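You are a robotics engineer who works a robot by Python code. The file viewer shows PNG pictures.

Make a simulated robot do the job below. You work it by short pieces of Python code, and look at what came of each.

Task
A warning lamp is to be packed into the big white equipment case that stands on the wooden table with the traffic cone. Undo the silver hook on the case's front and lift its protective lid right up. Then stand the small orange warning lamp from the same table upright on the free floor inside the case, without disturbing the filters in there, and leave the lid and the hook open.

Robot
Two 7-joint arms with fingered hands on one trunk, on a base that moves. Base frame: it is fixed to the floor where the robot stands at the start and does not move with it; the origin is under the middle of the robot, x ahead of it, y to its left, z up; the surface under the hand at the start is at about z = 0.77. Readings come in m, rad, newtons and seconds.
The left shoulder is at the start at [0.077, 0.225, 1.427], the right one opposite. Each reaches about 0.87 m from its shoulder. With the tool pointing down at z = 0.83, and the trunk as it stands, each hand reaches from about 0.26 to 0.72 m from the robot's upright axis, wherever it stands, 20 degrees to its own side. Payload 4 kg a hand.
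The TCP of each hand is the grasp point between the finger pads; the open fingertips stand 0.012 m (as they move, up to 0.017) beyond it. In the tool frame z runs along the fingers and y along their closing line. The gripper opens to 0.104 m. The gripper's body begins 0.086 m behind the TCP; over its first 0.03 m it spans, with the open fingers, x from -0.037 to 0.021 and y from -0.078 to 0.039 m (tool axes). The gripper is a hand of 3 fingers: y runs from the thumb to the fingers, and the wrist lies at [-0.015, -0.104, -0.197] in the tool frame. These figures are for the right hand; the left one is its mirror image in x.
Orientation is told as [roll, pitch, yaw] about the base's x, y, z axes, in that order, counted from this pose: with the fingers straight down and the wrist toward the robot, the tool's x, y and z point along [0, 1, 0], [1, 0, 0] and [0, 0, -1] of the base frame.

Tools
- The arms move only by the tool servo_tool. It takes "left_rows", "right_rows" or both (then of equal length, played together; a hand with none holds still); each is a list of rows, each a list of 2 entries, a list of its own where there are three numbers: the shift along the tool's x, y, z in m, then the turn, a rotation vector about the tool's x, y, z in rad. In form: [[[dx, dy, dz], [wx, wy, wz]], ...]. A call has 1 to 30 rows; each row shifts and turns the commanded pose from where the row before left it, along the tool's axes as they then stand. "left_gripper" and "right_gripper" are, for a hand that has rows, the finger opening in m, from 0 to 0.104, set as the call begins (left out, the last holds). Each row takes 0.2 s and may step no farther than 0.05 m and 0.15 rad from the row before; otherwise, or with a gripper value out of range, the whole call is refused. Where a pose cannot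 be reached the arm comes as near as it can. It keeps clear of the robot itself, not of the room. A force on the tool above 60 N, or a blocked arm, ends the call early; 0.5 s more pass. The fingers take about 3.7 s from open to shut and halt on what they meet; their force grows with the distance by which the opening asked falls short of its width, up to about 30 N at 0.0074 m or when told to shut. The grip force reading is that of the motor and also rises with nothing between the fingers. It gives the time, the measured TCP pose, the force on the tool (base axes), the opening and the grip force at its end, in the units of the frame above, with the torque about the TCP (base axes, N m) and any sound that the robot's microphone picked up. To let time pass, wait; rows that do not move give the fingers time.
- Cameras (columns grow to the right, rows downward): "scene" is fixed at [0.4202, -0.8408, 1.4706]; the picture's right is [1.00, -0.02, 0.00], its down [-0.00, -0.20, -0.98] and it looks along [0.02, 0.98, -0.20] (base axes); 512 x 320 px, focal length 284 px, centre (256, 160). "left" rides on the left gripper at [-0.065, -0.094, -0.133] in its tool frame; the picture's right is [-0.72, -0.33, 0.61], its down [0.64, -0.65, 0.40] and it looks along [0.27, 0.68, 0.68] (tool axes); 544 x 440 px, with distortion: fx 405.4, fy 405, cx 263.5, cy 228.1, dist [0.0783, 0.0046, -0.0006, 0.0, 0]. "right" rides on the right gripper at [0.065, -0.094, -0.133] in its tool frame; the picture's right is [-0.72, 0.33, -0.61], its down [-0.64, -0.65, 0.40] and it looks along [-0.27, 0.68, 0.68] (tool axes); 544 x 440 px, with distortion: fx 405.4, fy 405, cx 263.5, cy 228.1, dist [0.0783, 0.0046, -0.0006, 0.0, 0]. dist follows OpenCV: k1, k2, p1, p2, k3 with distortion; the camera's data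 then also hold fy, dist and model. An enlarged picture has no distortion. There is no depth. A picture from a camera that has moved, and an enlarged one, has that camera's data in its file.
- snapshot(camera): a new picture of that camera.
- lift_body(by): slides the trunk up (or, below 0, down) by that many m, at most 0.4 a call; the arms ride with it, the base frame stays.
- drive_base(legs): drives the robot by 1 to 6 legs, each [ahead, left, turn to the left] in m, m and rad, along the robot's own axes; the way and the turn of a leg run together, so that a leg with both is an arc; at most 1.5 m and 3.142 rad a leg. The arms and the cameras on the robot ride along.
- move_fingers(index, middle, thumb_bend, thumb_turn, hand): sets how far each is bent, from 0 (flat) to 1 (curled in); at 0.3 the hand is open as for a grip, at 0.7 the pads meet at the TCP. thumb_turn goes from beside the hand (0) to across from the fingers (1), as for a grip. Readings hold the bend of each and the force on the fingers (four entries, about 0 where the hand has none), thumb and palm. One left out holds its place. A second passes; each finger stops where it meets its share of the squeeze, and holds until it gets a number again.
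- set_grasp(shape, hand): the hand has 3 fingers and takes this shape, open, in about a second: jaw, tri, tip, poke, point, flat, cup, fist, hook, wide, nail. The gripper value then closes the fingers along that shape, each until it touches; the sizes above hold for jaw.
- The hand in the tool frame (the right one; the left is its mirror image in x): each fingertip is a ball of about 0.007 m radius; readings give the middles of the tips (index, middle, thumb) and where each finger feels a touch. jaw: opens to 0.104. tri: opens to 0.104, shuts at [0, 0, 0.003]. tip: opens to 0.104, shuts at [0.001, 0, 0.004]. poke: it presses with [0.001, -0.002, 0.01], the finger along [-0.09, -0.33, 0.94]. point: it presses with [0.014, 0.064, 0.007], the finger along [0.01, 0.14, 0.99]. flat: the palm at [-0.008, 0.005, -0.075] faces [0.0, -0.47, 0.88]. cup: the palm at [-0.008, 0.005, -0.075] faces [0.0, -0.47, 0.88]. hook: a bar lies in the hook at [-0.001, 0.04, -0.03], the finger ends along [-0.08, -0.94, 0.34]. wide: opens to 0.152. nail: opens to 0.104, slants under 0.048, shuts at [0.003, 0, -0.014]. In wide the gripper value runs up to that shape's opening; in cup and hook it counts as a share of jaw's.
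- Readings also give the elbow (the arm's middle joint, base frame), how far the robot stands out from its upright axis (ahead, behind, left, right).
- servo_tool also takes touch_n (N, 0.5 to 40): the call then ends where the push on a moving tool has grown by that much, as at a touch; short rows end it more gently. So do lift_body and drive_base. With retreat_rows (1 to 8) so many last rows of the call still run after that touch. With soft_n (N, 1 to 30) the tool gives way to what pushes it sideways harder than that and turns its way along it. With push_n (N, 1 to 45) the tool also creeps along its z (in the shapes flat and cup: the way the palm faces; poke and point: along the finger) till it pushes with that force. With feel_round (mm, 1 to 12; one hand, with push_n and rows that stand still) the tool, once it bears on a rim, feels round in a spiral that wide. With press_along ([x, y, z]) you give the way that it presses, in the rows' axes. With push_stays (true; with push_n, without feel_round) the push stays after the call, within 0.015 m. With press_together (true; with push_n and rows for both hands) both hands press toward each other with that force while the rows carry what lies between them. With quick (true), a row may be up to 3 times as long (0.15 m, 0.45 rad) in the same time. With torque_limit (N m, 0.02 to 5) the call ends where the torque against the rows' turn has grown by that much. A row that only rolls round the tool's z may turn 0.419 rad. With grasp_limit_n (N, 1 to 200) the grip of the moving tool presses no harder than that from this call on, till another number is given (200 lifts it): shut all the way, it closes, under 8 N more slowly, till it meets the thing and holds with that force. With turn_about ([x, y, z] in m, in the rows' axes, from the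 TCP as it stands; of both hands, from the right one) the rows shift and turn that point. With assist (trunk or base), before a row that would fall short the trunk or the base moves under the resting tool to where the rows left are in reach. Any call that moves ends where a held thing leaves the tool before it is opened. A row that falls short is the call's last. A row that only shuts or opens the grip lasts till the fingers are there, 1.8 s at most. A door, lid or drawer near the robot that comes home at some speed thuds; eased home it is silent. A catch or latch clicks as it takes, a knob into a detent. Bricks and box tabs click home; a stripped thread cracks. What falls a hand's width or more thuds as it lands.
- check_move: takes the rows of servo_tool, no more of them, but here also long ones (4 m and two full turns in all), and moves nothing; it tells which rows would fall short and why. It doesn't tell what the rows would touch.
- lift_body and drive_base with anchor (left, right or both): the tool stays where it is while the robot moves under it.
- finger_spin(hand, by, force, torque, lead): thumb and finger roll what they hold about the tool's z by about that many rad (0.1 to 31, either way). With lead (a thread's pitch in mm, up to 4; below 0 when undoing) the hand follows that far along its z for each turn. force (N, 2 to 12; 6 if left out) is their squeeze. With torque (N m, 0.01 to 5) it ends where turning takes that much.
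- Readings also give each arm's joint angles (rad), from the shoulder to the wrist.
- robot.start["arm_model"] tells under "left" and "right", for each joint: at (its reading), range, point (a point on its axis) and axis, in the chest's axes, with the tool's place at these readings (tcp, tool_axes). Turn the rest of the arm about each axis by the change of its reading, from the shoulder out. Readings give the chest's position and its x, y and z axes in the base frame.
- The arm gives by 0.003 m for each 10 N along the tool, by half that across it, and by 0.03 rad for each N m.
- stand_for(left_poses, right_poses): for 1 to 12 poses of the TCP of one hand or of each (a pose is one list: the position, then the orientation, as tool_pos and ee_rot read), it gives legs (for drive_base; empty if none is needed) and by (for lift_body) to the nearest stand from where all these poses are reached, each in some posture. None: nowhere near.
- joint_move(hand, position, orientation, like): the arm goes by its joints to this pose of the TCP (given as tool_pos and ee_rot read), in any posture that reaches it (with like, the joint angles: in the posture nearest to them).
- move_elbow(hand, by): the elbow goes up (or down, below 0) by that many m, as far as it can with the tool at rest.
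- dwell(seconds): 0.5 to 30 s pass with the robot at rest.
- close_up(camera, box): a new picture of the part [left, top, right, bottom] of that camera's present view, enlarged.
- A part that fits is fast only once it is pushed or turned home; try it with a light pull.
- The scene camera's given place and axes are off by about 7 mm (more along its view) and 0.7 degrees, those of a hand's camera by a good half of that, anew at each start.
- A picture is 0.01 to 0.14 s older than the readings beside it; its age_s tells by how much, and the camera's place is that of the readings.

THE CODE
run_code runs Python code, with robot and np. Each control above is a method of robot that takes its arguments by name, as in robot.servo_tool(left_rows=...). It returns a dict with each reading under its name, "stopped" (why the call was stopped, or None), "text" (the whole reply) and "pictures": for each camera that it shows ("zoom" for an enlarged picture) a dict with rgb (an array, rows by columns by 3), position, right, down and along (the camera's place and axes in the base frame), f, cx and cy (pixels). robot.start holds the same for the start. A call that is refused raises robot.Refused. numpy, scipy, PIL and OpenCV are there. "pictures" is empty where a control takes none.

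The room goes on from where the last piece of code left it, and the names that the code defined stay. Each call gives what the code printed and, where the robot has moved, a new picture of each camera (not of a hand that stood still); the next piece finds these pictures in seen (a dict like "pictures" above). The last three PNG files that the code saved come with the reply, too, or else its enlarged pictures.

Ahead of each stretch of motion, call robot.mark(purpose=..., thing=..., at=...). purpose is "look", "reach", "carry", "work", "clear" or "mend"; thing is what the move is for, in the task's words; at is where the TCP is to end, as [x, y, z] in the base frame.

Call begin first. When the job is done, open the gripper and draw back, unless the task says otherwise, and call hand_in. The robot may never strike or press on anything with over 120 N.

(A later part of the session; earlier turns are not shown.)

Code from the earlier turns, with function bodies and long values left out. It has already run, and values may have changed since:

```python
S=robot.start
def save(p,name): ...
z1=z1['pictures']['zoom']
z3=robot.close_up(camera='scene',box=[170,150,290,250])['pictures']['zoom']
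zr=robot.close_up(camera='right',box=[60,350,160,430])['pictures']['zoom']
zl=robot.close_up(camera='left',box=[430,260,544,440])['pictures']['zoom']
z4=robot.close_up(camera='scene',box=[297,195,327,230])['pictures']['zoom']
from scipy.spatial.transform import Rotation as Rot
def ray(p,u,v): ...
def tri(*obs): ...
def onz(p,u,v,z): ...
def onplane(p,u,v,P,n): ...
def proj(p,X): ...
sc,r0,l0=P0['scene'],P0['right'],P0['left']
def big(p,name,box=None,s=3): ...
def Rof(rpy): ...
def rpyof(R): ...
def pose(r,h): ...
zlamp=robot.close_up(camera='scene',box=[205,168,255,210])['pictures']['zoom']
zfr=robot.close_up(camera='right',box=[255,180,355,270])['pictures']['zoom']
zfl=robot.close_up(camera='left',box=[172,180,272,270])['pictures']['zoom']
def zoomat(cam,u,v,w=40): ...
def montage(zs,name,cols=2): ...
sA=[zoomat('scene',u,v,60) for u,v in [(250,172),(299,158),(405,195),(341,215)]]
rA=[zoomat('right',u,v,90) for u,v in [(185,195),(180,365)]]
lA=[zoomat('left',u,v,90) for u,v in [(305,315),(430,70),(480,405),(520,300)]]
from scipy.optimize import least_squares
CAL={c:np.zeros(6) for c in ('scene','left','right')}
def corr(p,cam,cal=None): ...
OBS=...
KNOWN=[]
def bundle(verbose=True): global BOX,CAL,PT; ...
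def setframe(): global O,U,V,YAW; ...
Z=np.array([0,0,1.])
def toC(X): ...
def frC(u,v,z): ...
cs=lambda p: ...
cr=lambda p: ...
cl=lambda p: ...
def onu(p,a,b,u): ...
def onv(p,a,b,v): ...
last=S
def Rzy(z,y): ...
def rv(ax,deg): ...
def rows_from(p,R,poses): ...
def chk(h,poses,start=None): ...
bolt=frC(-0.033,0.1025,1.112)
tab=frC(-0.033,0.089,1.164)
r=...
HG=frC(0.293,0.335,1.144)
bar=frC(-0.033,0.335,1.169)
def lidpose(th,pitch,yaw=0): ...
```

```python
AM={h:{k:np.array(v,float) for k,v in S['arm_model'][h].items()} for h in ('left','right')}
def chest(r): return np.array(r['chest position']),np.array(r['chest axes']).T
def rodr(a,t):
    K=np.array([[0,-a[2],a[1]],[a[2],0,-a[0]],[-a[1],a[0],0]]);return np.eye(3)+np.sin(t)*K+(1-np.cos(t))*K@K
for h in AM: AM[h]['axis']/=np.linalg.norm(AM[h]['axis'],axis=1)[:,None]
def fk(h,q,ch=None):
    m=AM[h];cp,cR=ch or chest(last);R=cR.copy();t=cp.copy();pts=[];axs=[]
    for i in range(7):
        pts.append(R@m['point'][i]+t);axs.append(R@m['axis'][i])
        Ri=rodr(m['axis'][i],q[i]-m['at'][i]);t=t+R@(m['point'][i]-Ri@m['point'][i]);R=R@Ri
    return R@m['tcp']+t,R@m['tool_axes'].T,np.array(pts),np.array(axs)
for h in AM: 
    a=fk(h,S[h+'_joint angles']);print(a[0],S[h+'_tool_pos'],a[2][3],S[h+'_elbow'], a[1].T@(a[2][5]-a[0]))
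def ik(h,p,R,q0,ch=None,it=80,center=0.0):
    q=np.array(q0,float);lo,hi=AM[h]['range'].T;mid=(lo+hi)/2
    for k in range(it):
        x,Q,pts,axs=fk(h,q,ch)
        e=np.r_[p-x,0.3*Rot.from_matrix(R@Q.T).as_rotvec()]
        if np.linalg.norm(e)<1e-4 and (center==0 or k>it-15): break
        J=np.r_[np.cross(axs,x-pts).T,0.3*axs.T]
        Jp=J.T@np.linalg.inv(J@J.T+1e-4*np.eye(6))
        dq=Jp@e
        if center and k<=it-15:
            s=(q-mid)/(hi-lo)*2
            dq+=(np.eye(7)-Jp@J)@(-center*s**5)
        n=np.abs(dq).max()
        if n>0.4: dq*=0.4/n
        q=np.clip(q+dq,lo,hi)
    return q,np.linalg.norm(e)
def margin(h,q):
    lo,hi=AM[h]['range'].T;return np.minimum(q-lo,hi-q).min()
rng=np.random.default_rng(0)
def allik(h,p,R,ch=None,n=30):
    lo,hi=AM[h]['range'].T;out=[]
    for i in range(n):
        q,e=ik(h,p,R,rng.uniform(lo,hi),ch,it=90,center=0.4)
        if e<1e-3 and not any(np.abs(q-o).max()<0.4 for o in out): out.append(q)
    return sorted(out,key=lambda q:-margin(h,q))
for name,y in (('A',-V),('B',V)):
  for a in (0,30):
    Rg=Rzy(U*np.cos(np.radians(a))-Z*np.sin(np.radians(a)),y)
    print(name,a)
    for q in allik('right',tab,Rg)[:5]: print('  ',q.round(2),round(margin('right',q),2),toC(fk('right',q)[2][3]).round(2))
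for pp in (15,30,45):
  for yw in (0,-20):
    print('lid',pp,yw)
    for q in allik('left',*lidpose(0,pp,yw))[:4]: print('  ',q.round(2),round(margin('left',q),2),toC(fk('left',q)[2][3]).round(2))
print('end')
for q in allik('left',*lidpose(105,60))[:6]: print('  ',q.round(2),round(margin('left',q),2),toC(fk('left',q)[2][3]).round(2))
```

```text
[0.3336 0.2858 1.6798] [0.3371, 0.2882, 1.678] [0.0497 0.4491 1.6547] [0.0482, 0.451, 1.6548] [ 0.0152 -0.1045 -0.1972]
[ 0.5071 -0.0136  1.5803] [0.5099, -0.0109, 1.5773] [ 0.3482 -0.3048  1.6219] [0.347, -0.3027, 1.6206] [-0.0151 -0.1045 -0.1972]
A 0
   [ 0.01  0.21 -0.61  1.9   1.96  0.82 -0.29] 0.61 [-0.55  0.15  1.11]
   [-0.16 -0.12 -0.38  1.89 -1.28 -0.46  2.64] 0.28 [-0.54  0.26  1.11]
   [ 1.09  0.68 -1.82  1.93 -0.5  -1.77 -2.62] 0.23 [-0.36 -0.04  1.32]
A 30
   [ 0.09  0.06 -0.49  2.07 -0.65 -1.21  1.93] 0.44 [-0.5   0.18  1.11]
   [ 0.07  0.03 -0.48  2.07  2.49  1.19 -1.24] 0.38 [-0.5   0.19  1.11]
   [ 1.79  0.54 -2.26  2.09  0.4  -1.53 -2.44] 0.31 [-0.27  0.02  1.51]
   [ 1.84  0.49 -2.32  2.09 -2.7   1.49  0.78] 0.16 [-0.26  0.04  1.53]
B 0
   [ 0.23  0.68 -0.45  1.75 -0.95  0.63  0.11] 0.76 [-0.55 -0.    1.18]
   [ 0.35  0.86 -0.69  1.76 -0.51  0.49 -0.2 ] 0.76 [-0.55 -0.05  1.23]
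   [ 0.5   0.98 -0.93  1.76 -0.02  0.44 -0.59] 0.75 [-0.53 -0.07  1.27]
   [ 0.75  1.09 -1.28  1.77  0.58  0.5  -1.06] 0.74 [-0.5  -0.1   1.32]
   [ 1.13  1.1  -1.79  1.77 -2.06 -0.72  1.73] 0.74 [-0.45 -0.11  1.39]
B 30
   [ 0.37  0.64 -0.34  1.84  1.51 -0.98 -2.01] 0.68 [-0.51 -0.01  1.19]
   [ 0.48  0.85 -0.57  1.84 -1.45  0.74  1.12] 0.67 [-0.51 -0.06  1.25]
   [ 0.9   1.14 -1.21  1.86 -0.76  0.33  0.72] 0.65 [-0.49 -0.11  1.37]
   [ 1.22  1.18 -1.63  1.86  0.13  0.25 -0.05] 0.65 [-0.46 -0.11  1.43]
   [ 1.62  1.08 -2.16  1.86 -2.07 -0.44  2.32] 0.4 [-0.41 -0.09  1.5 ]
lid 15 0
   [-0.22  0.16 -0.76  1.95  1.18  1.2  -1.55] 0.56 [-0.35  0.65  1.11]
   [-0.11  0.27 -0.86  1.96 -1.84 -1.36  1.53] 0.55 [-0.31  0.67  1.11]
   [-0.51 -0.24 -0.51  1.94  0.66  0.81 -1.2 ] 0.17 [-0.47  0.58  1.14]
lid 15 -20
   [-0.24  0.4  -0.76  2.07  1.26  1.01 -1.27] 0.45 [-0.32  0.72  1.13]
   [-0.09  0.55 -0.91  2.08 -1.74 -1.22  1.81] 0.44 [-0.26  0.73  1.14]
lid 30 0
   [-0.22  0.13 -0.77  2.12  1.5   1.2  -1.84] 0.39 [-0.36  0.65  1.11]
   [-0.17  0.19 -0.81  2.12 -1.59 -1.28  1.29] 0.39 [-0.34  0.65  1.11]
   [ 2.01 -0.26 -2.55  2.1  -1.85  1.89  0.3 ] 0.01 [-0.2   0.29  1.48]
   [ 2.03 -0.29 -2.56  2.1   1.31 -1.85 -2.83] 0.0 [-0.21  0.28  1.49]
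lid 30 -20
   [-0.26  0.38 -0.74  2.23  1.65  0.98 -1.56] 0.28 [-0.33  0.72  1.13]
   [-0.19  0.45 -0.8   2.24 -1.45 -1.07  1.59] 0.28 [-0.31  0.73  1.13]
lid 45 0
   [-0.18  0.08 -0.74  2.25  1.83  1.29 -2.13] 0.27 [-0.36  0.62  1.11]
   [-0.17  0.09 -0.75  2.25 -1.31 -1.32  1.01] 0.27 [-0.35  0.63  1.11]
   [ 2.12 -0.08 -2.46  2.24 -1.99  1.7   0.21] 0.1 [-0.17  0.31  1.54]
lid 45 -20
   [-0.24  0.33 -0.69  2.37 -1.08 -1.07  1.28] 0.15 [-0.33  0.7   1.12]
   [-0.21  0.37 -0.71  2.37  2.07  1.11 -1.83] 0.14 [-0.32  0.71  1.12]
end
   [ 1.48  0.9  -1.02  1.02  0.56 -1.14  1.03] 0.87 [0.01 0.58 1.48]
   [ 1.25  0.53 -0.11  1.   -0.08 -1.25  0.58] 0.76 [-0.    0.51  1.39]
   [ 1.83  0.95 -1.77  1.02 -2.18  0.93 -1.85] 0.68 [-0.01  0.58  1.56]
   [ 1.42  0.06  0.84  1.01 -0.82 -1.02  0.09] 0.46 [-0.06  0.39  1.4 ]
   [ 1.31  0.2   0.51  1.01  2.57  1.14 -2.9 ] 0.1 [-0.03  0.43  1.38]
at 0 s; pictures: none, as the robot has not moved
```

```python
def P6(p,R): return [float(a) for a in np.r_[p,rpyof(R)]]
def track(h,poses,q,ch=None,center=0.15,pr=True):
    out=[]
    for p,R in poses:
        q,e=ik(h,p,R,q,ch,it=30,center=center);out.append(q)
        if pr: 
            f=fk(h,q,ch);print('  ',q.round(2),'m',round(margin(h,q),2),'e',round(e,4),'elb',toC(f[2][3]).round(2),'wr',toC(f[2][5]).round(2))
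    return out
def hookpose(t,a=20,back=0):
    Rg=Rzy(U*np.cos(np.radians(a))-Z*np.sin(np.radians(a)),V)
    R=rv(U,t)@Rg
    return bolt+rv(U,t)@(tab-bolt)-R[:,2]*back,R
for a in (0,15,30):
    print('hook',a)
    track('right',[hookpose(0,a,0.09)]+[hookpose(t,a) for t in (0,15,30,45,60,75,90)]+[hookpose(90,a,0.08)],[0.35,0.86,-0.69,1.76,-0.8,0.49,0.2])
    print(robot.stand_for(right_poses=[P6(*hookpose(0,a,0.09))]+[P6(*hookpose(t,a)) for t in (0,45,90)])['text'])
for p0,yw in ((15,0),(15,-12),(30,0),(30,-12),(20,-25)):
    q,Q=lidpose(0,p0,yw)
    ps=[(q-Q[:,2]*0.04,Q)]+[lidpose(t,min(p0+t,60),yw) for t in (0,15,30,45,60,75,90,100,110)]
    print(p0,yw,robot.stand_for(left_poses=[P6(*x) for x in ps])['text'])
    if p0==15: track('left',ps,[-0.17,0.19,-0.81,2.12,-1.59,-1.28,1.29])
```

```text
hook 0
   [ 0.01  0.89 -0.43  1.97 -0.71  0.58 -0.09] m 0.54 e 0.0 elb [-0.64 -0.01  1.22] wr [-0.32 -0.02  1.18]
   [ 0.28  0.77 -0.57  1.75 -0.75  0.55 -0.03] m 0.76 e 0.0 elb [-0.55 -0.02  1.2 ] wr [-0.23 -0.02  1.18]
   [ 0.23  0.66 -0.48  1.64 -0.59  0.69 -0.03] m 0.88 e 0.0 elb [-0.55  0.    1.18] wr [-0.23 -0.03  1.15]
   [ 0.21  0.57 -0.42  1.52 -0.44  0.8  -0.01] m 0.97 e 0.0 elb [-0.54  0.03  1.16] wr [-0.23 -0.03  1.11]
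   [ 0.19  0.49 -0.39  1.41 -0.3   0.89  0.04] m 0.89 e 0.0 elb [-0.53  0.05  1.15] wr [-0.23 -0.03  1.08]
   [ 0.18  0.41 -0.37  1.32 -0.17  0.95  0.11] m 0.81 e 0.0 elb [-0.53  0.07  1.14] wr [-0.23 -0.01  1.04]
   [ 0.16  0.33 -0.37  1.25 -0.04  0.98  0.18] m 0.73 e 0.0 elb [-0.52  0.09  1.13] wr [-0.23  0.01  1.02]
   [ 0.14  0.26 -0.37  1.21  0.1   0.99  0.26] m 0.67 e 0.0 elb [-0.52  0.11  1.12] wr [-0.23  0.04  0.99]
   [-0.06  0.37 -0.37  1.43  0.12  1.    0.27] m 0.78 e 0.0 elb [-0.59  0.11  1.12] wr [-0.31  0.04  0.99]
code10:17: UserWarning: Gimbal lock detected. Setting third angle to zero since it is not possible to uniquely determine all angles.
  print(robot.stand_for(right_poses=[P6(*hookpose(0,a,0.09))]+[P6(*hookpose(t,a)) for t in (0,45,90)])['text'])
legs: []
by: -0.1
hook 15
   [ 0.25  1.19 -0.63  2.11 -0.78  0.38  0.38] m 0.4 e 0.0 elb [-0.62 -0.08  1.3 ] wr [-0.31 -0.02  1.25]
   [ 0.5   0.99 -0.8   1.84 -0.84  0.4   0.42] m 0.67 e 0.0 elb [-0.53 -0.08  1.27] wr [-0.22 -0.02  1.23]
   [ 0.38  0.86 -0.63  1.7  -0.65  0.59  0.33] m 0.81 e 0.0 elb [-0.54 -0.05  1.23] wr [-0.22 -0.04  1.2 ]
   [ 0.32  0.74 -0.54  1.56 -0.49  0.75  0.31] m 0.95 e 0.0 elb [-0.54 -0.02  1.2 ] wr [-0.22 -0.06  1.15]
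   [ 0.3   0.64 -0.49  1.41 -0.35  0.89  0.33] m 1.04 e 0.0 elb [-0.53  0.    1.18] wr [-0.22 -0.06  1.11]
   [ 0.28  0.54 -0.46  1.28 -0.22  1.    0.37] m 0.94 e 0.0 elb [-0.52  0.02  1.16] wr [-0.22 -0.06  1.07]
   [ 0.28  0.45 -0.45  1.15 -0.09  1.08  0.44] m 0.85 e 0.0 elb [-0.5   0.05  1.15] wr [-0.22 -0.04  1.03]
   [ 0.27  0.36 -0.44  1.05  0.03  1.14  0.52] m 0.76 e 0.0 elb [-0.49  0.07  1.14] wr [-0.22 -0.02  0.99]
   [ 0.09  0.49 -0.41  1.25  0.06  1.17  0.55] m 0.84 e 0.0 elb [-0.57  0.06  1.14] wr [-0.3  -0.04  0.99]
legs: []
by: -0.1
hook 30
   [ 0.72  1.39 -1.    2.15 -0.86  0.35  0.86] m 0.37 e 0.0 elb [-0.57 -0.11  1.4 ] wr [-0.27 -0.02  1.32]
   [ 0.81  1.11 -1.08  1.86 -0.94  0.39  0.86] m 0.65 e 0.0 elb [-0.5  -0.1   1.35] wr [-0.2  -0.02  1.28]
   [ 0.61  1.   -0.84  1.7  -0.67  0.59  0.65] m 0.81 e 0.0 elb [-0.51 -0.09  1.29] wr [-0.2  -0.05  1.24]
   [ 0.51  0.89 -0.72  1.53 -0.48  0.78  0.57] m 0.98 e 0.0 elb [-0.51 -0.06  1.25] wr [-0.2  -0.08  1.19]
   [ 0.46  0.77 -0.66  1.35 -0.33  0.96  0.55] m 1.05 e 0.0 elb [-0.5  -0.04  1.23] wr [-0.2  -0.1   1.14]
   [ 0.45  0.65 -0.63  1.16 -0.2   1.12  0.57] m 0.89 e 0.0 elb [-0.49 -0.02  1.2 ] wr [-0.2  -0.1   1.09]
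   [ 0.45  0.54 -0.61  0.97 -0.07  1.27  0.63] m 0.74 e 0.0 elb [-0.47  0.01  1.18] wr [-0.2  -0.09  1.04]
   [ 0.45  0.41 -0.59  0.79  0.05  1.39  0.72] m 0.62 e 0.0 elb [-0.45  0.04  1.17] wr [-0.2  -0.06  0.99]
   [ 0.32  0.56 -0.56  0.94  0.07  1.43  0.76] m 0.57 e 0.0 elb [-0.51  0.02  1.17] wr [-0.27 -0.1   0.99]
legs: []
by: -0.2
15 0 legs: [[0.075, 0.075, 0.0]]
by: 0.0
   [-0.17  0.25 -0.93  2.01 -1.92 -1.38  1.49] m 0.5 e 0.0 elb [-0.33  0.67  1.11] wr [-0.28  0.35  1.13]
   [-0.11  0.27 -0.86  1.96 -1.85 -1.35  1.53] m 0.55 e 0.0 elb [-0.31  0.67  1.11] wr [-0.25  0.35  1.12]
   [-0.09  0.11 -0.74  2.3  -1.47 -1.23  0.99] m 0.22 e 0.0 elb [-0.32  0.62  1.1 ] wr [-0.23  0.35  1.26]
   [ 0.24 -0.09 -0.49  2.41 -1.05 -1.51  0.45] m 0.1 e 0.0 elb [-0.26  0.51  1.12] wr [-0.19  0.35  1.39]
   [ 0.71 -0.18 -0.06  2.25 -0.83 -1.81  0.14] m 0.2 e 0.0 elb [-0.18  0.42  1.2 ] wr [-0.11  0.35  1.51]
   [ 0.92 -0.11  0.15  2.04 -0.72 -1.75  0.11] m 0.26 e 0.0 elb [-0.13  0.4   1.25] wr [-0.03  0.35  1.55]
   [ 1.07 -0.    0.29  1.76 -0.61 -1.62  0.13] m 0.39 e 0.0 elb [-0.09  0.41  1.29] wr [0.05 0.35 1.58]
   [ 1.18  0.12  0.37  1.43 -0.53 -1.42  0.2 ] m 0.52 e 0.0 elb [-0.05  0.43  1.33] wr [0.13 0.35 1.58]
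   [ 1.25  0.21  0.4   1.16 -0.5  -1.26  0.26] m 0.61 e 0.0 elb [-0.04  0.44  1.36] wr [0.19 0.35 1.57]
   [ 1.34  0.3   0.4   0.82 -0.49 -1.06  0.34] m 0.7 e 0.0 elb [-0.02  0.45  1.4 ] wr [0.24 0.35 1.56]
15 -12 legs: [[0.075, 0.225, 0.0], [0.0, 0.0, -0.262]]
by: 0.0
   [-0.19  0.42 -0.94  2.11 -1.85 -1.28  1.65] m 0.4 e 0.0 elb [-0.31  0.72  1.13] wr [-0.28  0.4   1.13]
   [-0.11  0.42 -0.88  2.04 -1.78 -1.25  1.69] m 0.47 e 0.0 elb [-0.29  0.71  1.12] wr [-0.24  0.39  1.12]
   [-0.12  0.26 -0.71  2.39 -1.31 -1.12  1.12] m 0.12 e 0.0 elb [-0.31  0.67  1.11] wr [-0.23  0.39  1.25]
   [ 0.19  0.02 -0.44  2.51 -0.81 -1.44  0.56] m 0.0 e 0.0001 elb [-0.25  0.55  1.12] wr [-0.18  0.39  1.39]
   [ 0.66 -0.11 -0.01  2.35 -0.57 -1.81  0.27] m 0.16 e 0.0001 elb [-0.16  0.44  1.19] wr [-0.1   0.39  1.5 ]
   [ 0.87 -0.03  0.18  2.12 -0.46 -1.76  0.23] m 0.25 e 0.0 elb [-0.11  0.43  1.24] wr [-0.03  0.39  1.55]
   [ 1.01  0.08  0.3   1.84 -0.35 -1.62  0.24] m 0.38 e 0.0 elb [-0.07  0.44  1.28] wr [0.05 0.39 1.57]
   [ 1.11  0.2   0.37  1.51 -0.28 -1.42  0.27] m 0.59 e 0.0 elb [-0.04  0.45  1.32] wr [0.14 0.39 1.58]
   [ 1.18  0.27  0.38  1.24 -0.24 -1.25  0.29] m 0.67 e 0.0 elb [-0.03  0.47  1.35] wr [0.19 0.39 1.57]
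   [ 1.26  0.35  0.39  0.93 -0.21 -1.04  0.31] m 0.75 e 0.0 elb [-0.01  0.48  1.38] wr [0.25 0.39 1.55]
30 0 legs: [[0.075, 0.15, 0.0]]
by: 0.0
30 -12 legs: [[0.075, 0.225, 0.0], [0.0, 0.0, -0.262]]
by: 0.0
20 -25 legs: [[0.0, 0.15, 0.0], [0.0, 0.0, -0.262]]
by: 0.0
at 0 s; pictures: scene
```

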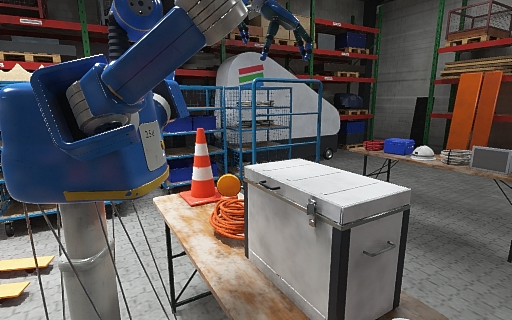

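```python
import warnings,time;warnings.filterwarnings('ignore')
def sf(h,ps):
    r=robot.stand_for(**{h+'_poses':[P6(*x) for x in ps]});return r.get('legs'),r.get('by')
t0=time.time()
for a in (5,20):
    print('hookB',a,[sf('right',[hookpose(t,a)]) for t in (0,30,60,90)])
def hookposeA(t,a=20,back=0):
    Rg=Rzy(U*np.cos(np.radians(a))-Z*np.sin(np.radians(a)),-V)
    R=rv(U,t)@Rg
    return bolt+rv(U,t)@(tab-bolt)-R[:,2]*back,R
for a in (5,20):
    print('hookA',a,[sf('right',[hookposeA(t,a)]) for t in (0,30,60,90)])
print(time.time()-t0)
for th,ps in ((0,(10,30,45,60)),(20,(10,30,45,60)),(45,(15,30,45,60)),(75,(30,45,60,75)),(105,(45,60,75))):
    print('lid',th,[(p,sf('left',[lidpose(th,p)])) for p in ps])
print(time.time()-t0)
```

```text
hookB 5 [([], 0.0), ([], 0.0), ([], -0.1), ([], -0.1)]
hookB 20 [([], 0.0), ([], 0.0), ([], -0.1), ([], -0.2)]
hookA 5 [([], 0.0), ([], 0.0), ([], 0.0), ([], 0.0)]
hookA 20 [([], 0.0), ([], 0.0), ([], 0.0), ([], 0.0)]
3.321460723876953
lid 0 [(10, ([], 0.0)), (30, ([], 0.0)), (45, ([], 0.0)), (60, ([], 0.0))]
lid 20 [(10, ([], 0.0)), (30, ([], 0.0)), (45, ([], 0.0)), (60, ([], 0.0))]
lid 45 [(15, ([], 0.0)), (30, ([], 0.0)), (45, ([], 0.0)), (60, ([], 0.0))]
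lid 75 [(30, ([], 0.0)), (45, ([], 0.0)), (60, ([], 0.0)), (75, ([], 0.0))]
lid 105 [(45, ([[0.075, 0.0, 0.0]], 0.0)), (60, ([[0.15, 0.0, 0.0]], 0.0)), (75, ([[0.15, 0.0, 0.0]], 0.0))]
7.4441070556640625
at 0 s; pictures: scene
```

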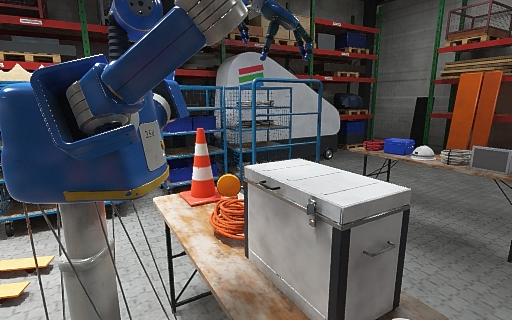

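```python
bolt=frC(-0.039,0.1025,1.112); tab=frC(-0.039,0.0895,1.162)
p,R=hookpose(0,10,0.11)
qh,e=ik('right',p,R,[0.5,1.1,-0.9,2.0,-0.8,0.4,0.2]);print(qh,e,toC(p))
def jpath(h,q0,q1,n=10):
    for s in np.linspace(0,1,n+1):
        f=fk(h,np.array(q0)*(1-s)+s*np.array(q1));print(round(s,1),'tcp',toC(f[0]).round(2),'elb',toC(f[2][3]).round(2),'wr',toC(f[2][5]).round(2))
jpath('right',S['right_joint angles'],qh)
print(toC(S['left_tool_pos']))
```

```text
[ 0.0881  1.1908 -0.5526  2.1329 -0.5619  0.4074  0.037 ] 7.454226439181294e-06 [-0.1473  0.0895  1.1811]
0.0 tcp [-0.06  0.18  1.58] elb [-0.34  0.    1.62] wr [-0.16  0.22  1.78]
0.1 tcp [-0.05  0.18  1.52] elb [-0.34 -0.03  1.57] wr [-0.14  0.17  1.72]
0.2 tcp [-0.04  0.19  1.47] elb [-0.35 -0.05  1.52] wr [-0.12  0.12  1.66]
0.3 tcp [-0.05  0.2   1.42] elb [-0.37 -0.08  1.47] wr [-0.12  0.08  1.6 ]
0.4 tcp [-0.05  0.2   1.39] elb [-0.4  -0.09  1.43] wr [-0.13  0.04  1.53]
0.5 tcp [-0.06  0.19  1.36] elb [-0.43 -0.1   1.38] wr [-0.14  0.02  1.47]
0.6 tcp [-0.07  0.18  1.34] elb [-0.47 -0.1   1.35] wr [-0.17 -0.    1.41]
0.7 tcp [-0.08  0.16  1.31] elb [-0.51 -0.1   1.32] wr [-0.21 -0.02  1.36]
0.8 tcp [-0.09  0.14  1.27] elb [-0.56 -0.09  1.31] wr [-0.25 -0.02  1.31]
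0.9 tcp [-0.11  0.11  1.23] elb [-0.61 -0.08  1.3 ] wr [-0.29 -0.02  1.26]
1.0 tcp [-0.15  0.09  1.18] elb [-0.65 -0.07  1.3 ] wr [-0.34 -0.01  1.23]
[-0.0609  0.5254  1.678 ]
at 0 s; pictures: none, as the robot has not moved
```

```python
def L(x): return [float(a) for a in x]
def show(r,h):
    p,R=pose(r,h)
    print('t',r['time_s'],'stopped',r['stopped'],'|',h,'C',toC(p),'rpy',r[h+'_ee_rot'],'F',r[h+'_contact_force'],'T',r[h+'_ft_torque'],'open',r[h+'_opening'],'gf',r[h+'_grasp_force'],'ff',r[h+'_finger forces'],'q',r[h+'_joint angles'],'elb',toC(r[h+'_elbow']).round(2),'chest',r['chest position'])
    for k in r:
        if k not in S: print('   ',k,r[k])
robot.mark(purpose='reach',thing='silver hook',at=L(tab))
last=robot.joint_move(hand='right',position=L(p),orientation=L(rpyof(R)),like=L(qh))
show(last,'right')
```

```text
t 4.0 stopped None | right C [-0.1459  0.0894  1.1792] rpy [-1.396, -0.004, 2.088] F [0.3, 0.9, 0.2] T [0.0, 0.01, 0.01] open 0.1038 gf 0.1 ff [0.0, 0.0, 0.0, 0.0, 0.0, 0.0] q [0.091, 1.197, -0.56, 2.129, -0.525, 0.412, 0.003] elb [-0.65 -0.07  1.3 ] chest [0.002, -0.0003, 1.4248]
at 4 s; pictures: scene, right
```

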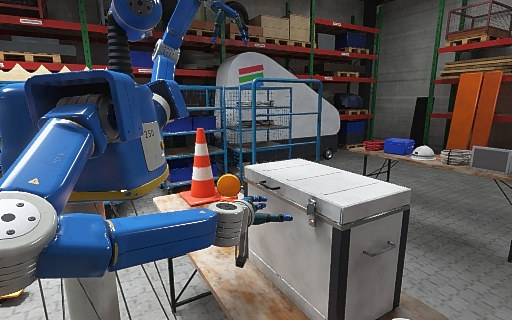

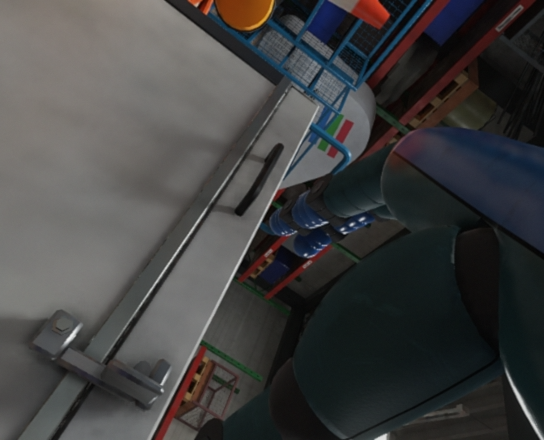

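```python
r1=seen['right']; R1=last
zh=robot.close_up(camera='right',box=[20,290,190,425])['pictures']['zoom']
zh2=robot.close_up(camera='right',box=[200,120,320,225])['pictures']['zoom']
zl2=robot.close_up(camera='right',box=[190,0,330,115])['pictures']['zoom']
zs=robot.close_up(camera='scene',box=[245,180,330,235])['pictures']['zoom']
montage([zh,zh2,zl2,zs],'m1.png')
for n in ('bolt','tabT','tabB'): print(n,proj(cr(zh),PT[n]))
print('hL',proj(cr(zh2),PT['hL']))
p,R=pose(last,'right')
for t in last['right_fingertips']: print(proj(cs(zs),p+R@np.array(t)))
```

```text
m1.png cell 544 442
bolt [164.9574  96.7613]
tabT [488.3295 313.4125]
tabB [321.2598 215.8212]
hL [322.9414 161.869 ]
[131.7007 155.1761]
[138.44   120.3634]
[280.3877 231.9542]
at 4 s; pictures: m1.png
```

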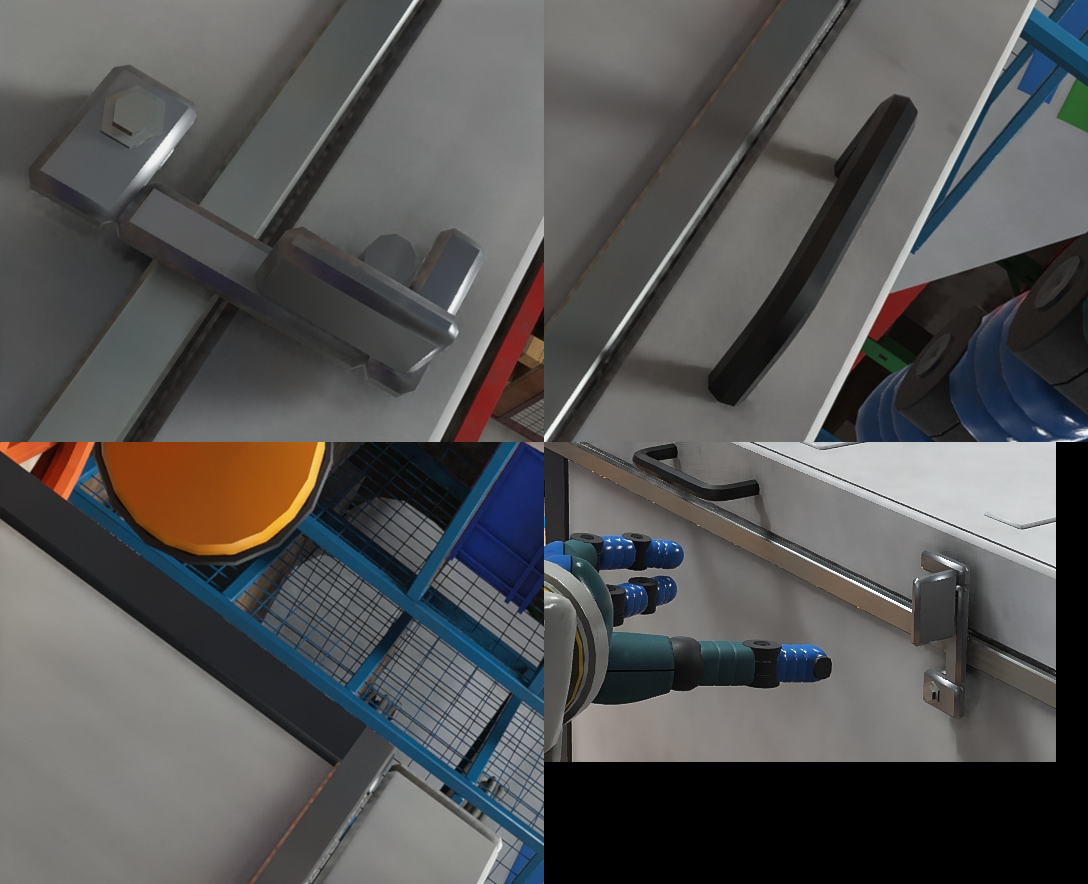

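```python
OBS+=[('right',zh,131,113,'bolt'),('right',zh,452,330,'tabT'),('right',zh,290,240,'tabB'),('right',zh2,302,166,'hL'),('right',zh2,180,388,'hR'),('scene',zs,211,46,'hR')]
for t,uv in zip(last['right_fingertips'],[(119,147),(124,111),(269,221)]):
    for k in range(6): KNOWN.append(('scene',zs,uv[0],uv[1],p+R@np.array(t)))
bundle();setframe()
for n in PT: print(n,toC(PT[n]))
X,e=tri((cs(zlamp),251,132),(cr(zl2),215,-3));print('lamp',X,toC(X),e,194/zlamp['f']*((X-sc['position'])@sc['along']),240/zl2['f']*((X-zl2['position'])@zl2['along']))
print('pin',toC(tri((cr(zh),389,260),(cr(zr),225,197))[0]))
print('handle',toC(onz(cs(sA[0]),340,255,PT['hL'][2])),toC(onz(cs(sA[0]),447,302,PT['hL'][2])),toC(onz(cr(zh2),357,108,PT['hL'][2])),toC(onz(cr(zh2),255,292,PT['hL'][2])))
print(toC(p))
```

```text
cost 11.412281638557365
scene [-0.0011  0.0055  0.0037 -0.0023 -0.01    0.0017]
left [ 0.0012 -0.0061 -0.0001  0.0047  0.0005 -0.0028]
right [-0.0025 -0.0017  0.0107  0.0096  0.0061  0.0032]
box [ 0.6535 -0.1399  1.1919  0.5155  0.537   0.2869] [0.0011 0.0018 0.0013 0.0036 0.002  0.0015]
FR [ 0.6535 -0.1399  1.1919]
FL [0.3888 0.3273 1.1919]
BR [0.9031 0.0016 1.1919]
BL [0.6383 0.4688 1.1919]
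bolt [ 0.5847 -0.0615  1.1088]
hL [0.4656 0.1786 1.167 ]
hR [0.5107 0.0953 1.168 ]
r1a [0.4673 0.2386 1.1923]
r1b [0.4539 0.2608 1.191 ]
r1c [0.6732 0.3552 1.1935]
tabB [ 0.5718 -0.0836  1.1451]
tabT [ 0.5714 -0.0835  1.1771]
[]
FR [0.     0.     1.1919]
FL [-0.      0.537   1.1919]
BR [0.2869 0.     1.1919]
BL [0.2869 0.537  1.1919]
bolt [-0.0212  0.1021  1.1088]
hL [-0.0064  0.3697  1.167 ]
hR [-0.0083  0.275   1.168 ]
r1a [0.0245 0.4211 1.1923]
r1b [0.0239 0.447  1.191 ]
r1c [0.2612 0.4209 1.1935]
tabB [-0.0433  0.0892  1.1451]
tabT [-0.0437  0.0895  1.1771]
lamp [0.2694 0.877  0.9392] [0.1671 1.0741 0.9392] [0.0001, 0.0001] 0.1603771682530822 0.1562134840388113
pin [-0.0219  0.1024  1.1636]
handle [-0.0325  0.368   1.167 ] [-0.0297  0.2888  1.167 ] [-0.0481  0.3459  1.167 ] [-0.0497  0.2694  1.167 ]
[-0.1493  0.0924  1.1792]
at 4 s; pictures: none, as the robot has not moved
```

```python
def interp(a,b,n,ease=True):
    s=np.arange(1,n+1)/n
    if ease: s=0.5*s+0.5*(3*s*s-2*s**3)
    w=Rot.from_matrix(a[1].T@b[1]).as_rotvec()
    return [(a[0]+(b[0]-a[0])*t,a[1]@Rot.from_rotvec(w*t).as_matrix()) for t in s]
def go(h,poses,grip=None,start=None,**kw):
    global last
    p,R=start or pose(last,h)
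    a={h+'_rows':rows_from(p,R,poses)}
    if grip is not None: a[h+'_gripper']=grip
    last=robot.servo_tool(**a,**kw);show(last,h);return last
bolt=frC(-0.039,0.1021,1.1088); tab=frC(-0.039,0.0893,1.160)
ps=interp(pose(last,'right'),hookpose(0,10),12)
c=chk('right',ps+[hookpose(t,10) for t in range(10,91,10)]);print(c['text'])
if 'right hand would fall short' not in c or 'row' not in str(c['right hand would fall short']):
    go('right',ps,grip=0.03)
    a=robot.close_up(camera='scene',box=[275,188,345,235])['pictures']['zoom']
    b=robot.close_up(camera='right',box=[130,250,330,420])['pictures']['zoom']
```

```text
every row is in reach
right fingertips at the last pose, as now bent (base frame): [[0.591, -0.109, 1.156], [0.603, -0.122, 1.157], [0.595, -0.115, 1.039]]
t 7.7 stopped None | right C [-0.0401  0.0905  1.1616] rpy [-1.392, 0.006, 2.088] F [1.2, -0.3, -0.2] T [-0.01, -0.04, -0.02] open 0.0303 gf 0.0 ff [0.1, 0.0, 0.1, 0.0, 0.0, 0.0] q [0.466, 0.995, -0.806, 1.833, -0.611, 0.391, 0.108] elb [-0.55 -0.07  1.27] chest [0.0029, 0.0005, 1.4247]
    right joints allow a turn about the tool's z of [2.269, -0.524]
at 8 s; pictures: scene, right, 084_zoom.png, 085_zoom.png
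```

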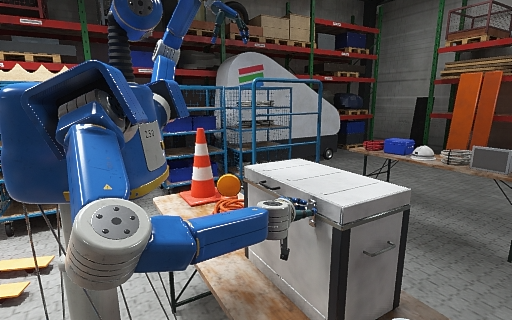

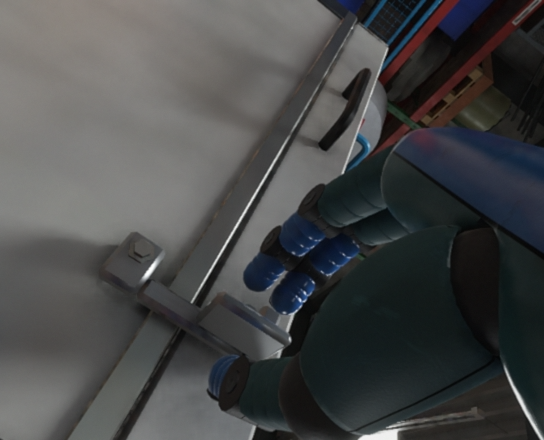

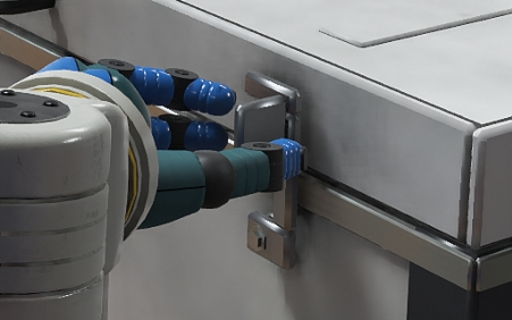

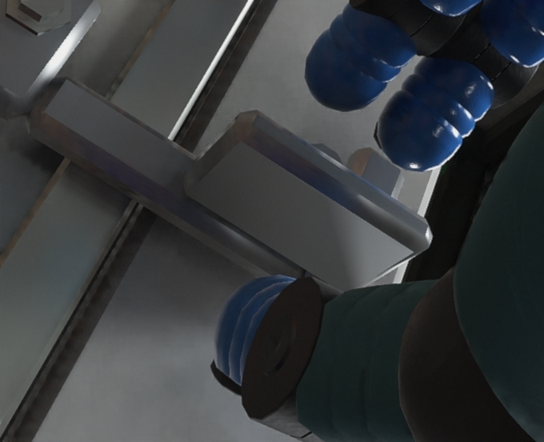

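```python
r2=seen['right'];zb2=b
OBS+=[('right',r2,142,249,'bolt'),('right',zb2,426,236,'tabT'),('right',zb2,250,120,'tabB'),('right',r2,322,146,'hR')]
bundle(False);print(BOX,[ (n,toC(PT[n])) for n in ('bolt','tabT','tabB','hR','hL')])
hold=lambda h,n: [pose(last,h)]*n
go('right',hold('right',5),grip=0.0,grasp_limit_n=10)
print(last['right_fingertips'])
```

```text
[ 0.654  -0.1379  1.1914  0.5161  0.5368  0.287 ] [('bolt', array([-0.0193,  0.1038,  1.108 ])), ('tabT', array([-0.0416,  0.0909,  1.1768])), ('tabB', array([-0.0418,  0.0909,  1.1447])), ('hR', array([-0.0054,  0.2784,  1.167 ])), ('hL', array([-0.0054,  0.3711,  1.1665]))]
t 10.2 stopped None | right C [-0.0409  0.0894  1.1606] rpy [-1.393, 0.004, 2.089] F [0.4, 0.4, 0.1] T [-0.02, -0.02, 0.04] open 0.0025 gf 9.7 ff [5.9, 4.1, 0.0, 0.0, 9.2, 0.0] q [0.466, 0.995, -0.806, 1.833, -0.611, 0.391, 0.108] elb [-0.54 -0.07  1.27] chest [0.0029, 0.0008, 1.4246]
    left_mean force [-0.02, -0.18, -0.05]
    right_mean force [-0.09, 0.42, 0.01]
    right_touch [[0.0064, 0.0039, 0.0046], [-0.0117, 0.0024, 0.004], [0.0007, -0.0026, 0.0024]]
    right joints allow a turn about the tool's z of [2.269, -0.524]
[[0.0056, 0.0074, 0.0036], [-0.0112, 0.0077, 0.0042], [-0.0002, -0.0076, 0.0035]]
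at 10 s; pictures: scene, right
```

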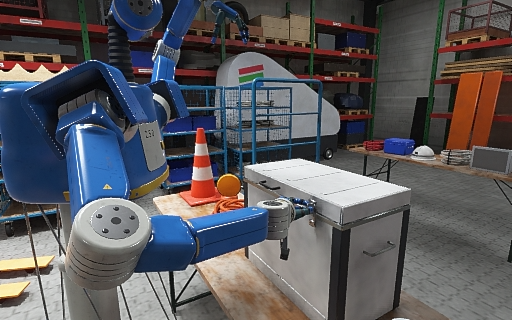

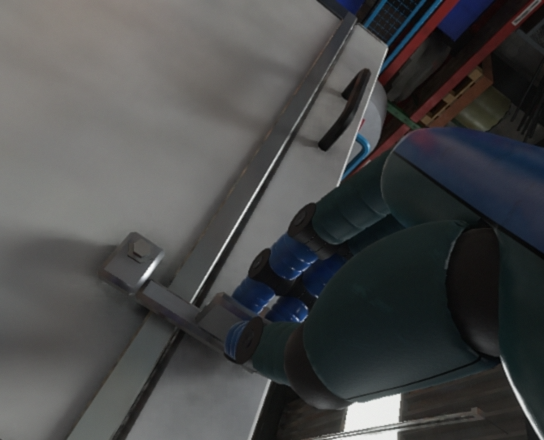

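```python
pg,Rg=pose(last,'right')
bolt=frC(-0.04,0.1026,1.108)
arc=lambda t:(bolt+rv(U,t)@(pg-bolt),rv(U,t)@Rg)
robot.mark(purpose='work',thing='silver hook',at=L(arc(85)[0]))
go('right',[arc(t) for t in np.arange(5,86,5)],touch_n=8)
print(np.degrees(Rot.from_matrix(pose(last,'right')[1]@Rg.T).as_rotvec()@U))
a=robot.close_up(camera='scene',box=[275,188,355,245])['pictures']['zoom']
```

```text
t 14.1 stopped None | right C [-0.0393  0.0483  1.1029] rpy [-1.474, -1.481, 2.159] F [2.4, -0.8, 2.2] T [0.02, -0.01, -0.01] open 0.0023 gf 9.9 ff [5.8, 5.7, 0.0, 0.0, 8.5, 0.1] q [0.236, 0.417, -0.492, 1.145, 0.117, 1.087, 0.358] elb [-0.51  0.07  1.14] chest [0.0028, 0.0009, 1.4247]
    right_touch [[0.0056, 0.0026, 0.0035], [-0.0121, 0.0051, 0.004], [-0.001, -0.0018, 0.0031]]
    right joints allow a turn about the tool's z of [1.571, -2.618]
85.09934326936691
at 14 s; pictures: scene, right, 090_zoom.png
```

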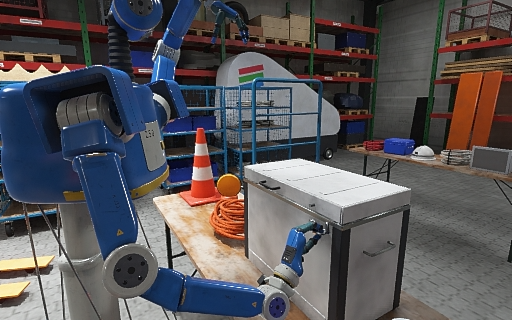

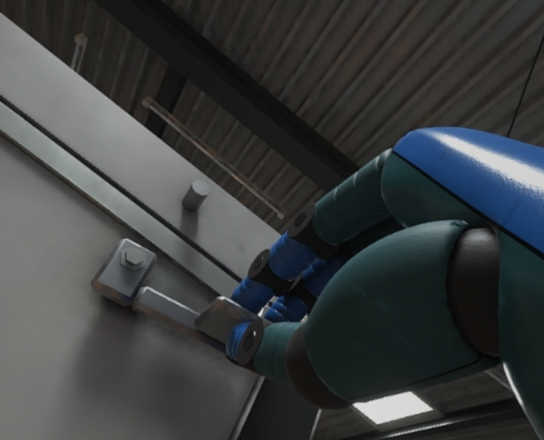

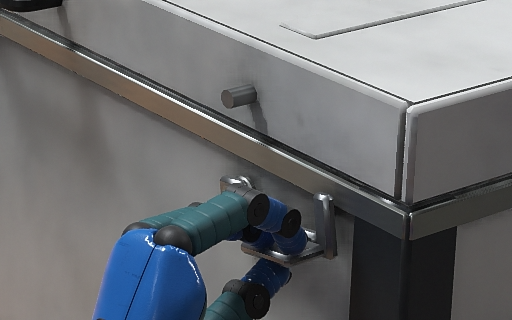

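```python
ps=[arc(t) for t in np.arange(88,119,3)]
print(chk('right',ps)['text'])
go('right',ps,touch_n=4)
print(np.degrees(Rot.from_matrix(pose(last,'right')[1]@Rg.T).as_rotvec()@U))
a=robot.close_up(camera='scene',box=[275,188,355,245])['pictures']['zoom']
```

```text
every row is in reach
right fingertips at the last pose, as now bent (base frame): [[0.587, -0.103, 1.081], [0.597, -0.115, 1.073], [0.586, -0.102, 1.063]]
t 15.1 stopped stopped in row 2 (right hand): the force on the tool changed by as much as was asked; the commanded pose now lies on the row's line, as far along as the tool got | right C [-0.0418  0.0478  1.103 ] rpy [-1.511, -1.499, 2.197] F [0.7, -1.2, 1.1] T [-0.02, -0.03, -0.01] open 0.0003 gf 10.4 ff [5.5, 6.2, 0.0, 0.0, 10.3, 0.0] q [0.234, 0.412, -0.49, 1.143, 0.122, 1.089, 0.365] elb [-0.51  0.07  1.14] chest [0.0027, 0.0003, 1.4246]
    right_touch [[0.0046, 0.0041, 0.0045], [-0.0123, 0.0053, 0.0056], [0.0001, -0.0025, 0.0038]]
    right joints allow a turn about the tool's z of [1.571, -2.618]
    stopped in row 2 (right hand) the force on the tool changed by as much as was asked; the commanded pose now lies on the row's line, as far along as the tool got
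86.14230121519535
at 15 s; pictures: scene, 094_zoom.png
```

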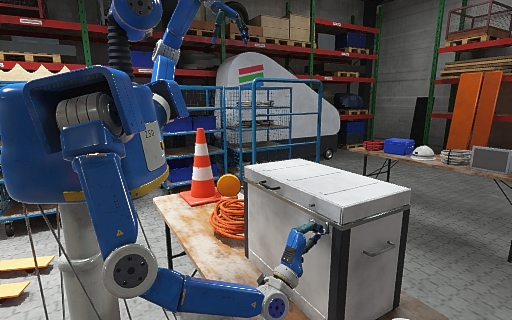

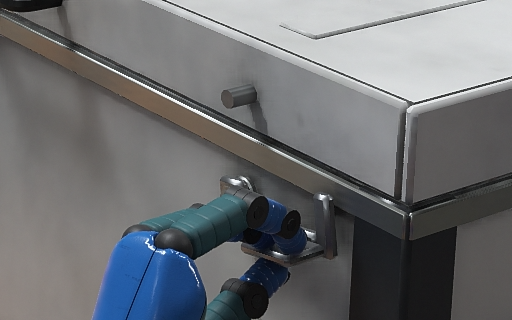

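```python
p,R=pose(last,'right')
park=(p-U*0.12-V*0.04+Z*0.03,R)
robot.mark(purpose='clear',thing='silver hook',at=L(park[0]))
ps=[(p,R)]*3+[(p-U*d,R) for d in (0.003,0.009,0.018,0.03)]+interp((p-U*0.03,R),park,6,False)
c=chk('right',ps);print(c['text'])
go('right',ps,grip=0.035)
a=robot.close_up(camera='scene',box=[275,188,355,245])['pictures']['zoom']
setframe()
for n in ('hL','hR'): print(toC(PT[n]))
HG=frC(0.294,0.328,1.141); bar=frC(-0.034,0.328,1.1667)
for pit in (20,35):
  q,Q=lidpose(0,pit);pre=(q-Q[:,2]*0.06+Z*0.03,Q)
  for seed in ([-0.17,0.25,-0.93,2.01,-1.92,-1.38,1.49],[-0.22,0.16,-0.76,1.95,1.18,1.2,-1.55]):
    ql,e=ik('left',*pre,seed,center=0.15);print(pit,ql,e)
    jpath('left',last['left_joint angles'],ql)
```

```text
every row is in reach
right fingertips at the last pose, as now bent (base frame): [[0.51, -0.205, 1.139], [0.52, -0.217, 1.143], [0.513, -0.211, 1.125]]
t 19.0 stopped None | right C [-0.16    0.0078  1.1319] rpy [-1.481, -1.501, 2.169] F [-0.4, 0.0, -0.1] T [0.02, -0.01, 0.02] open 0.0355 gf 0.0 ff [0.0, 0.1, 0.0, 0.1, 0.0, 0.1] q [-0.047, 0.651, -0.391, 1.48, 0.176, 1.091, 0.433] elb [-0.63  0.05  1.17] chest [0.0017, 0.0003, 1.4259]
    right joints allow a turn about the tool's z of [1.745, -2.793]
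[-0.0066  0.3697  1.1665]
[-0.0067  0.277   1.167 ]
20 [-0.1713  0.1849 -0.9671  2.1475 -1.8424 -1.3519  1.2895] 1.1753902659168622e-05
0.0 tcp [-0.07  0.53  1.68] elb [-0.24  0.81  1.66] wr [-0.15  0.59  1.88]
0.1 tcp [0.06 0.6  1.61] elb [-0.19  0.83  1.6 ] wr [-0.04  0.63  1.8 ]
0.2 tcp [0.15 0.67 1.5 ] elb [-0.16  0.85  1.54] wr [0.04 0.65 1.7 ]
0.3 tcp [0.2  0.71 1.39] elb [-0.14  0.86  1.47] wr [0.09 0.66 1.57]
0.4 tcp [0.22 0.73 1.28] elb [-0.13  0.85  1.4 ] wr [0.1  0.64 1.45]
0.5 tcp [0.22 0.72 1.18] elb [-0.14  0.84  1.32] wr [0.08 0.61 1.33]
0.6 tcp [0.19 0.66 1.11] elb [-0.17  0.82  1.26] wr [0.03 0.57 1.23]
0.7 tcp [0.14 0.58 1.07] elb [-0.2   0.79  1.2 ] wr [-0.05  0.51  1.16]
0.8 tcp [0.07 0.48 1.07] elb [-0.25  0.75  1.15] wr [-0.14  0.45  1.13]
0.9 tcp [-0.    0.39  1.12] elb [-0.3   0.7   1.12] wr [-0.23  0.39  1.14]
1.0 tcp [-0.09  0.33  1.22] elb [-0.35  0.65  1.11] wr [-0.31  0.34  1.18]
20 [-0.2786  0.1018 -0.9049  2.1427  1.2159  1.2196 -1.8066] 1.6611116372043543e-05
0.0 tcp [-0.07  0.53  1.68] elb [-0.24  0.81  1.66] wr [-0.15  0.59  1.88]
0.1 tcp [0.04 0.53 1.62] elb [-0.19  0.83  1.6 ] wr [-0.04  0.63  1.8 ]
0.2 tcp [0.12 0.52 1.53] elb [-0.16  0.85  1.54] wr [0.05 0.65 1.69]
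0.3 tcp [0.18 0.51 1.42] elb [-0.14  0.86  1.46] wr [0.09 0.66 1.56]
0.4 tcp [0.2  0.48 1.32] elb [-0.14  0.86  1.38] wr [0.1  0.65 1.43]
0.5 tcp [0.18 0.44 1.23] elb [-0.15  0.84  1.31] wr [0.08 0.62 1.31]
0.6 tcp [0.14 0.39 1.17] elb [-0.18  0.82  1.24] wr [0.02 0.57 1.21]
0.7 tcp [0.08 0.35 1.15] elb [-0.23  0.79  1.19] wr [-0.06  0.52  1.15]
0.8 tcp [0.02 0.32 1.15] elb [-0.28  0.75  1.14] wr [-0.15  0.45  1.12]
0.9 tcp [-0.03  0.31  1.18] elb [-0.34  0.7   1.12] wr [-0.24  0.39  1.14]
1.0 tcp [-0.09  0.33  1.22] elb [-0.39  0.65  1.11] wr [-0.31  0.34  1.18]
35 [-0.1864  0.0621 -0.9215  2.3045 -1.5793 -1.3372  0.9931] 2.26927207482217e-05
0.0 tcp [-0.07  0.53  1.68] elb [-0.24  0.81  1.66] wr [-0.15  0.59  1.88]
0.1 tcp [0.05 0.59 1.6 ] elb [-0.19  0.83  1.6 ] wr [-0.04  0.63  1.8 ]
0.2 tcp [0.14 0.65 1.49] elb [-0.15  0.85  1.53] wr [0.04 0.65 1.69]
0.3 tcp [0.19 0.69 1.37] elb [-0.14  0.86  1.46] wr [0.08 0.65 1.57]
0.4 tcp [0.2  0.69 1.26] elb [-0.13  0.85  1.38] wr [0.09 0.63 1.44]
0.5 tcp [0.19 0.67 1.16] elb [-0.15  0.84  1.31] wr [0.06 0.59 1.33]
0.6 tcp [0.15 0.61 1.09] elb [-0.17  0.81  1.24] wr [0.   0.54 1.24]
0.7 tcp [0.1  0.53 1.05] elb [-0.21  0.77  1.18] wr [-0.07  0.48  1.19]
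0.8 tcp [0.04 0.44 1.07] elb [-0.26  0.73  1.14] wr [-0.16  0.43  1.18]
0.9 tcp [-0.02  0.37  1.13] elb [-0.32  0.68  1.11] wr [-0.24  0.38  1.2 ]
1.0 tcp [-0.08  0.33  1.23] elb [-0.37  0.62  1.11] wr [-0.3   0.34  1.26]
35 [-0.2277  0.0292 -0.9066  2.3024  1.5401  1.284  -2.1468] 4.0151027727810095e-05
0.0 tcp [-0.07  0.53  1.68] elb [-0.24  0.81  1.66] wr [-0.15  0.59  1.88]
0.1 tcp [0.03 0.52 1.61] elb [-0.19  0.83  1.6 ] wr [-0.04  0.63  1.8 ]
0.2 tcp [0.11 0.51 1.53] elb [-0.15  0.85  1.53] wr [0.04 0.65 1.69]
0.3 tcp [0.15 0.48 1.43] elb [-0.14  0.86  1.46] wr [0.09 0.65 1.56]
0.4 tcp [0.16 0.44 1.34] elb [-0.13  0.85  1.38] wr [0.09 0.63 1.43]
0.5 tcp [0.15 0.4  1.27] elb [-0.15  0.84  1.3 ] wr [0.06 0.59 1.32]
0.6 tcp [0.11 0.35 1.22] elb [-0.18  0.81  1.23] wr [-0.    0.54  1.23]
0.7 tcp [0.07 0.32 1.2 ] elb [-0.22  0.77  1.18] wr [-0.08  0.49  1.18]
0.8 tcp [0.02 0.31 1.2 ] elb [-0.28  0.73  1.14] wr [-0.16  0.43  1.17]
0.9 tcp [-0.03  0.31  1.22] elb [-0.33  0.67  1.11] wr [-0.24  0.38  1.2 ]
1.0 tcp [-0.08  0.33  1.23] elb [-0.39  0.62  1.11] wr [-0.3   0.34  1.26]
at 19 s; pictures: scene, right, 098_zoom.png
```

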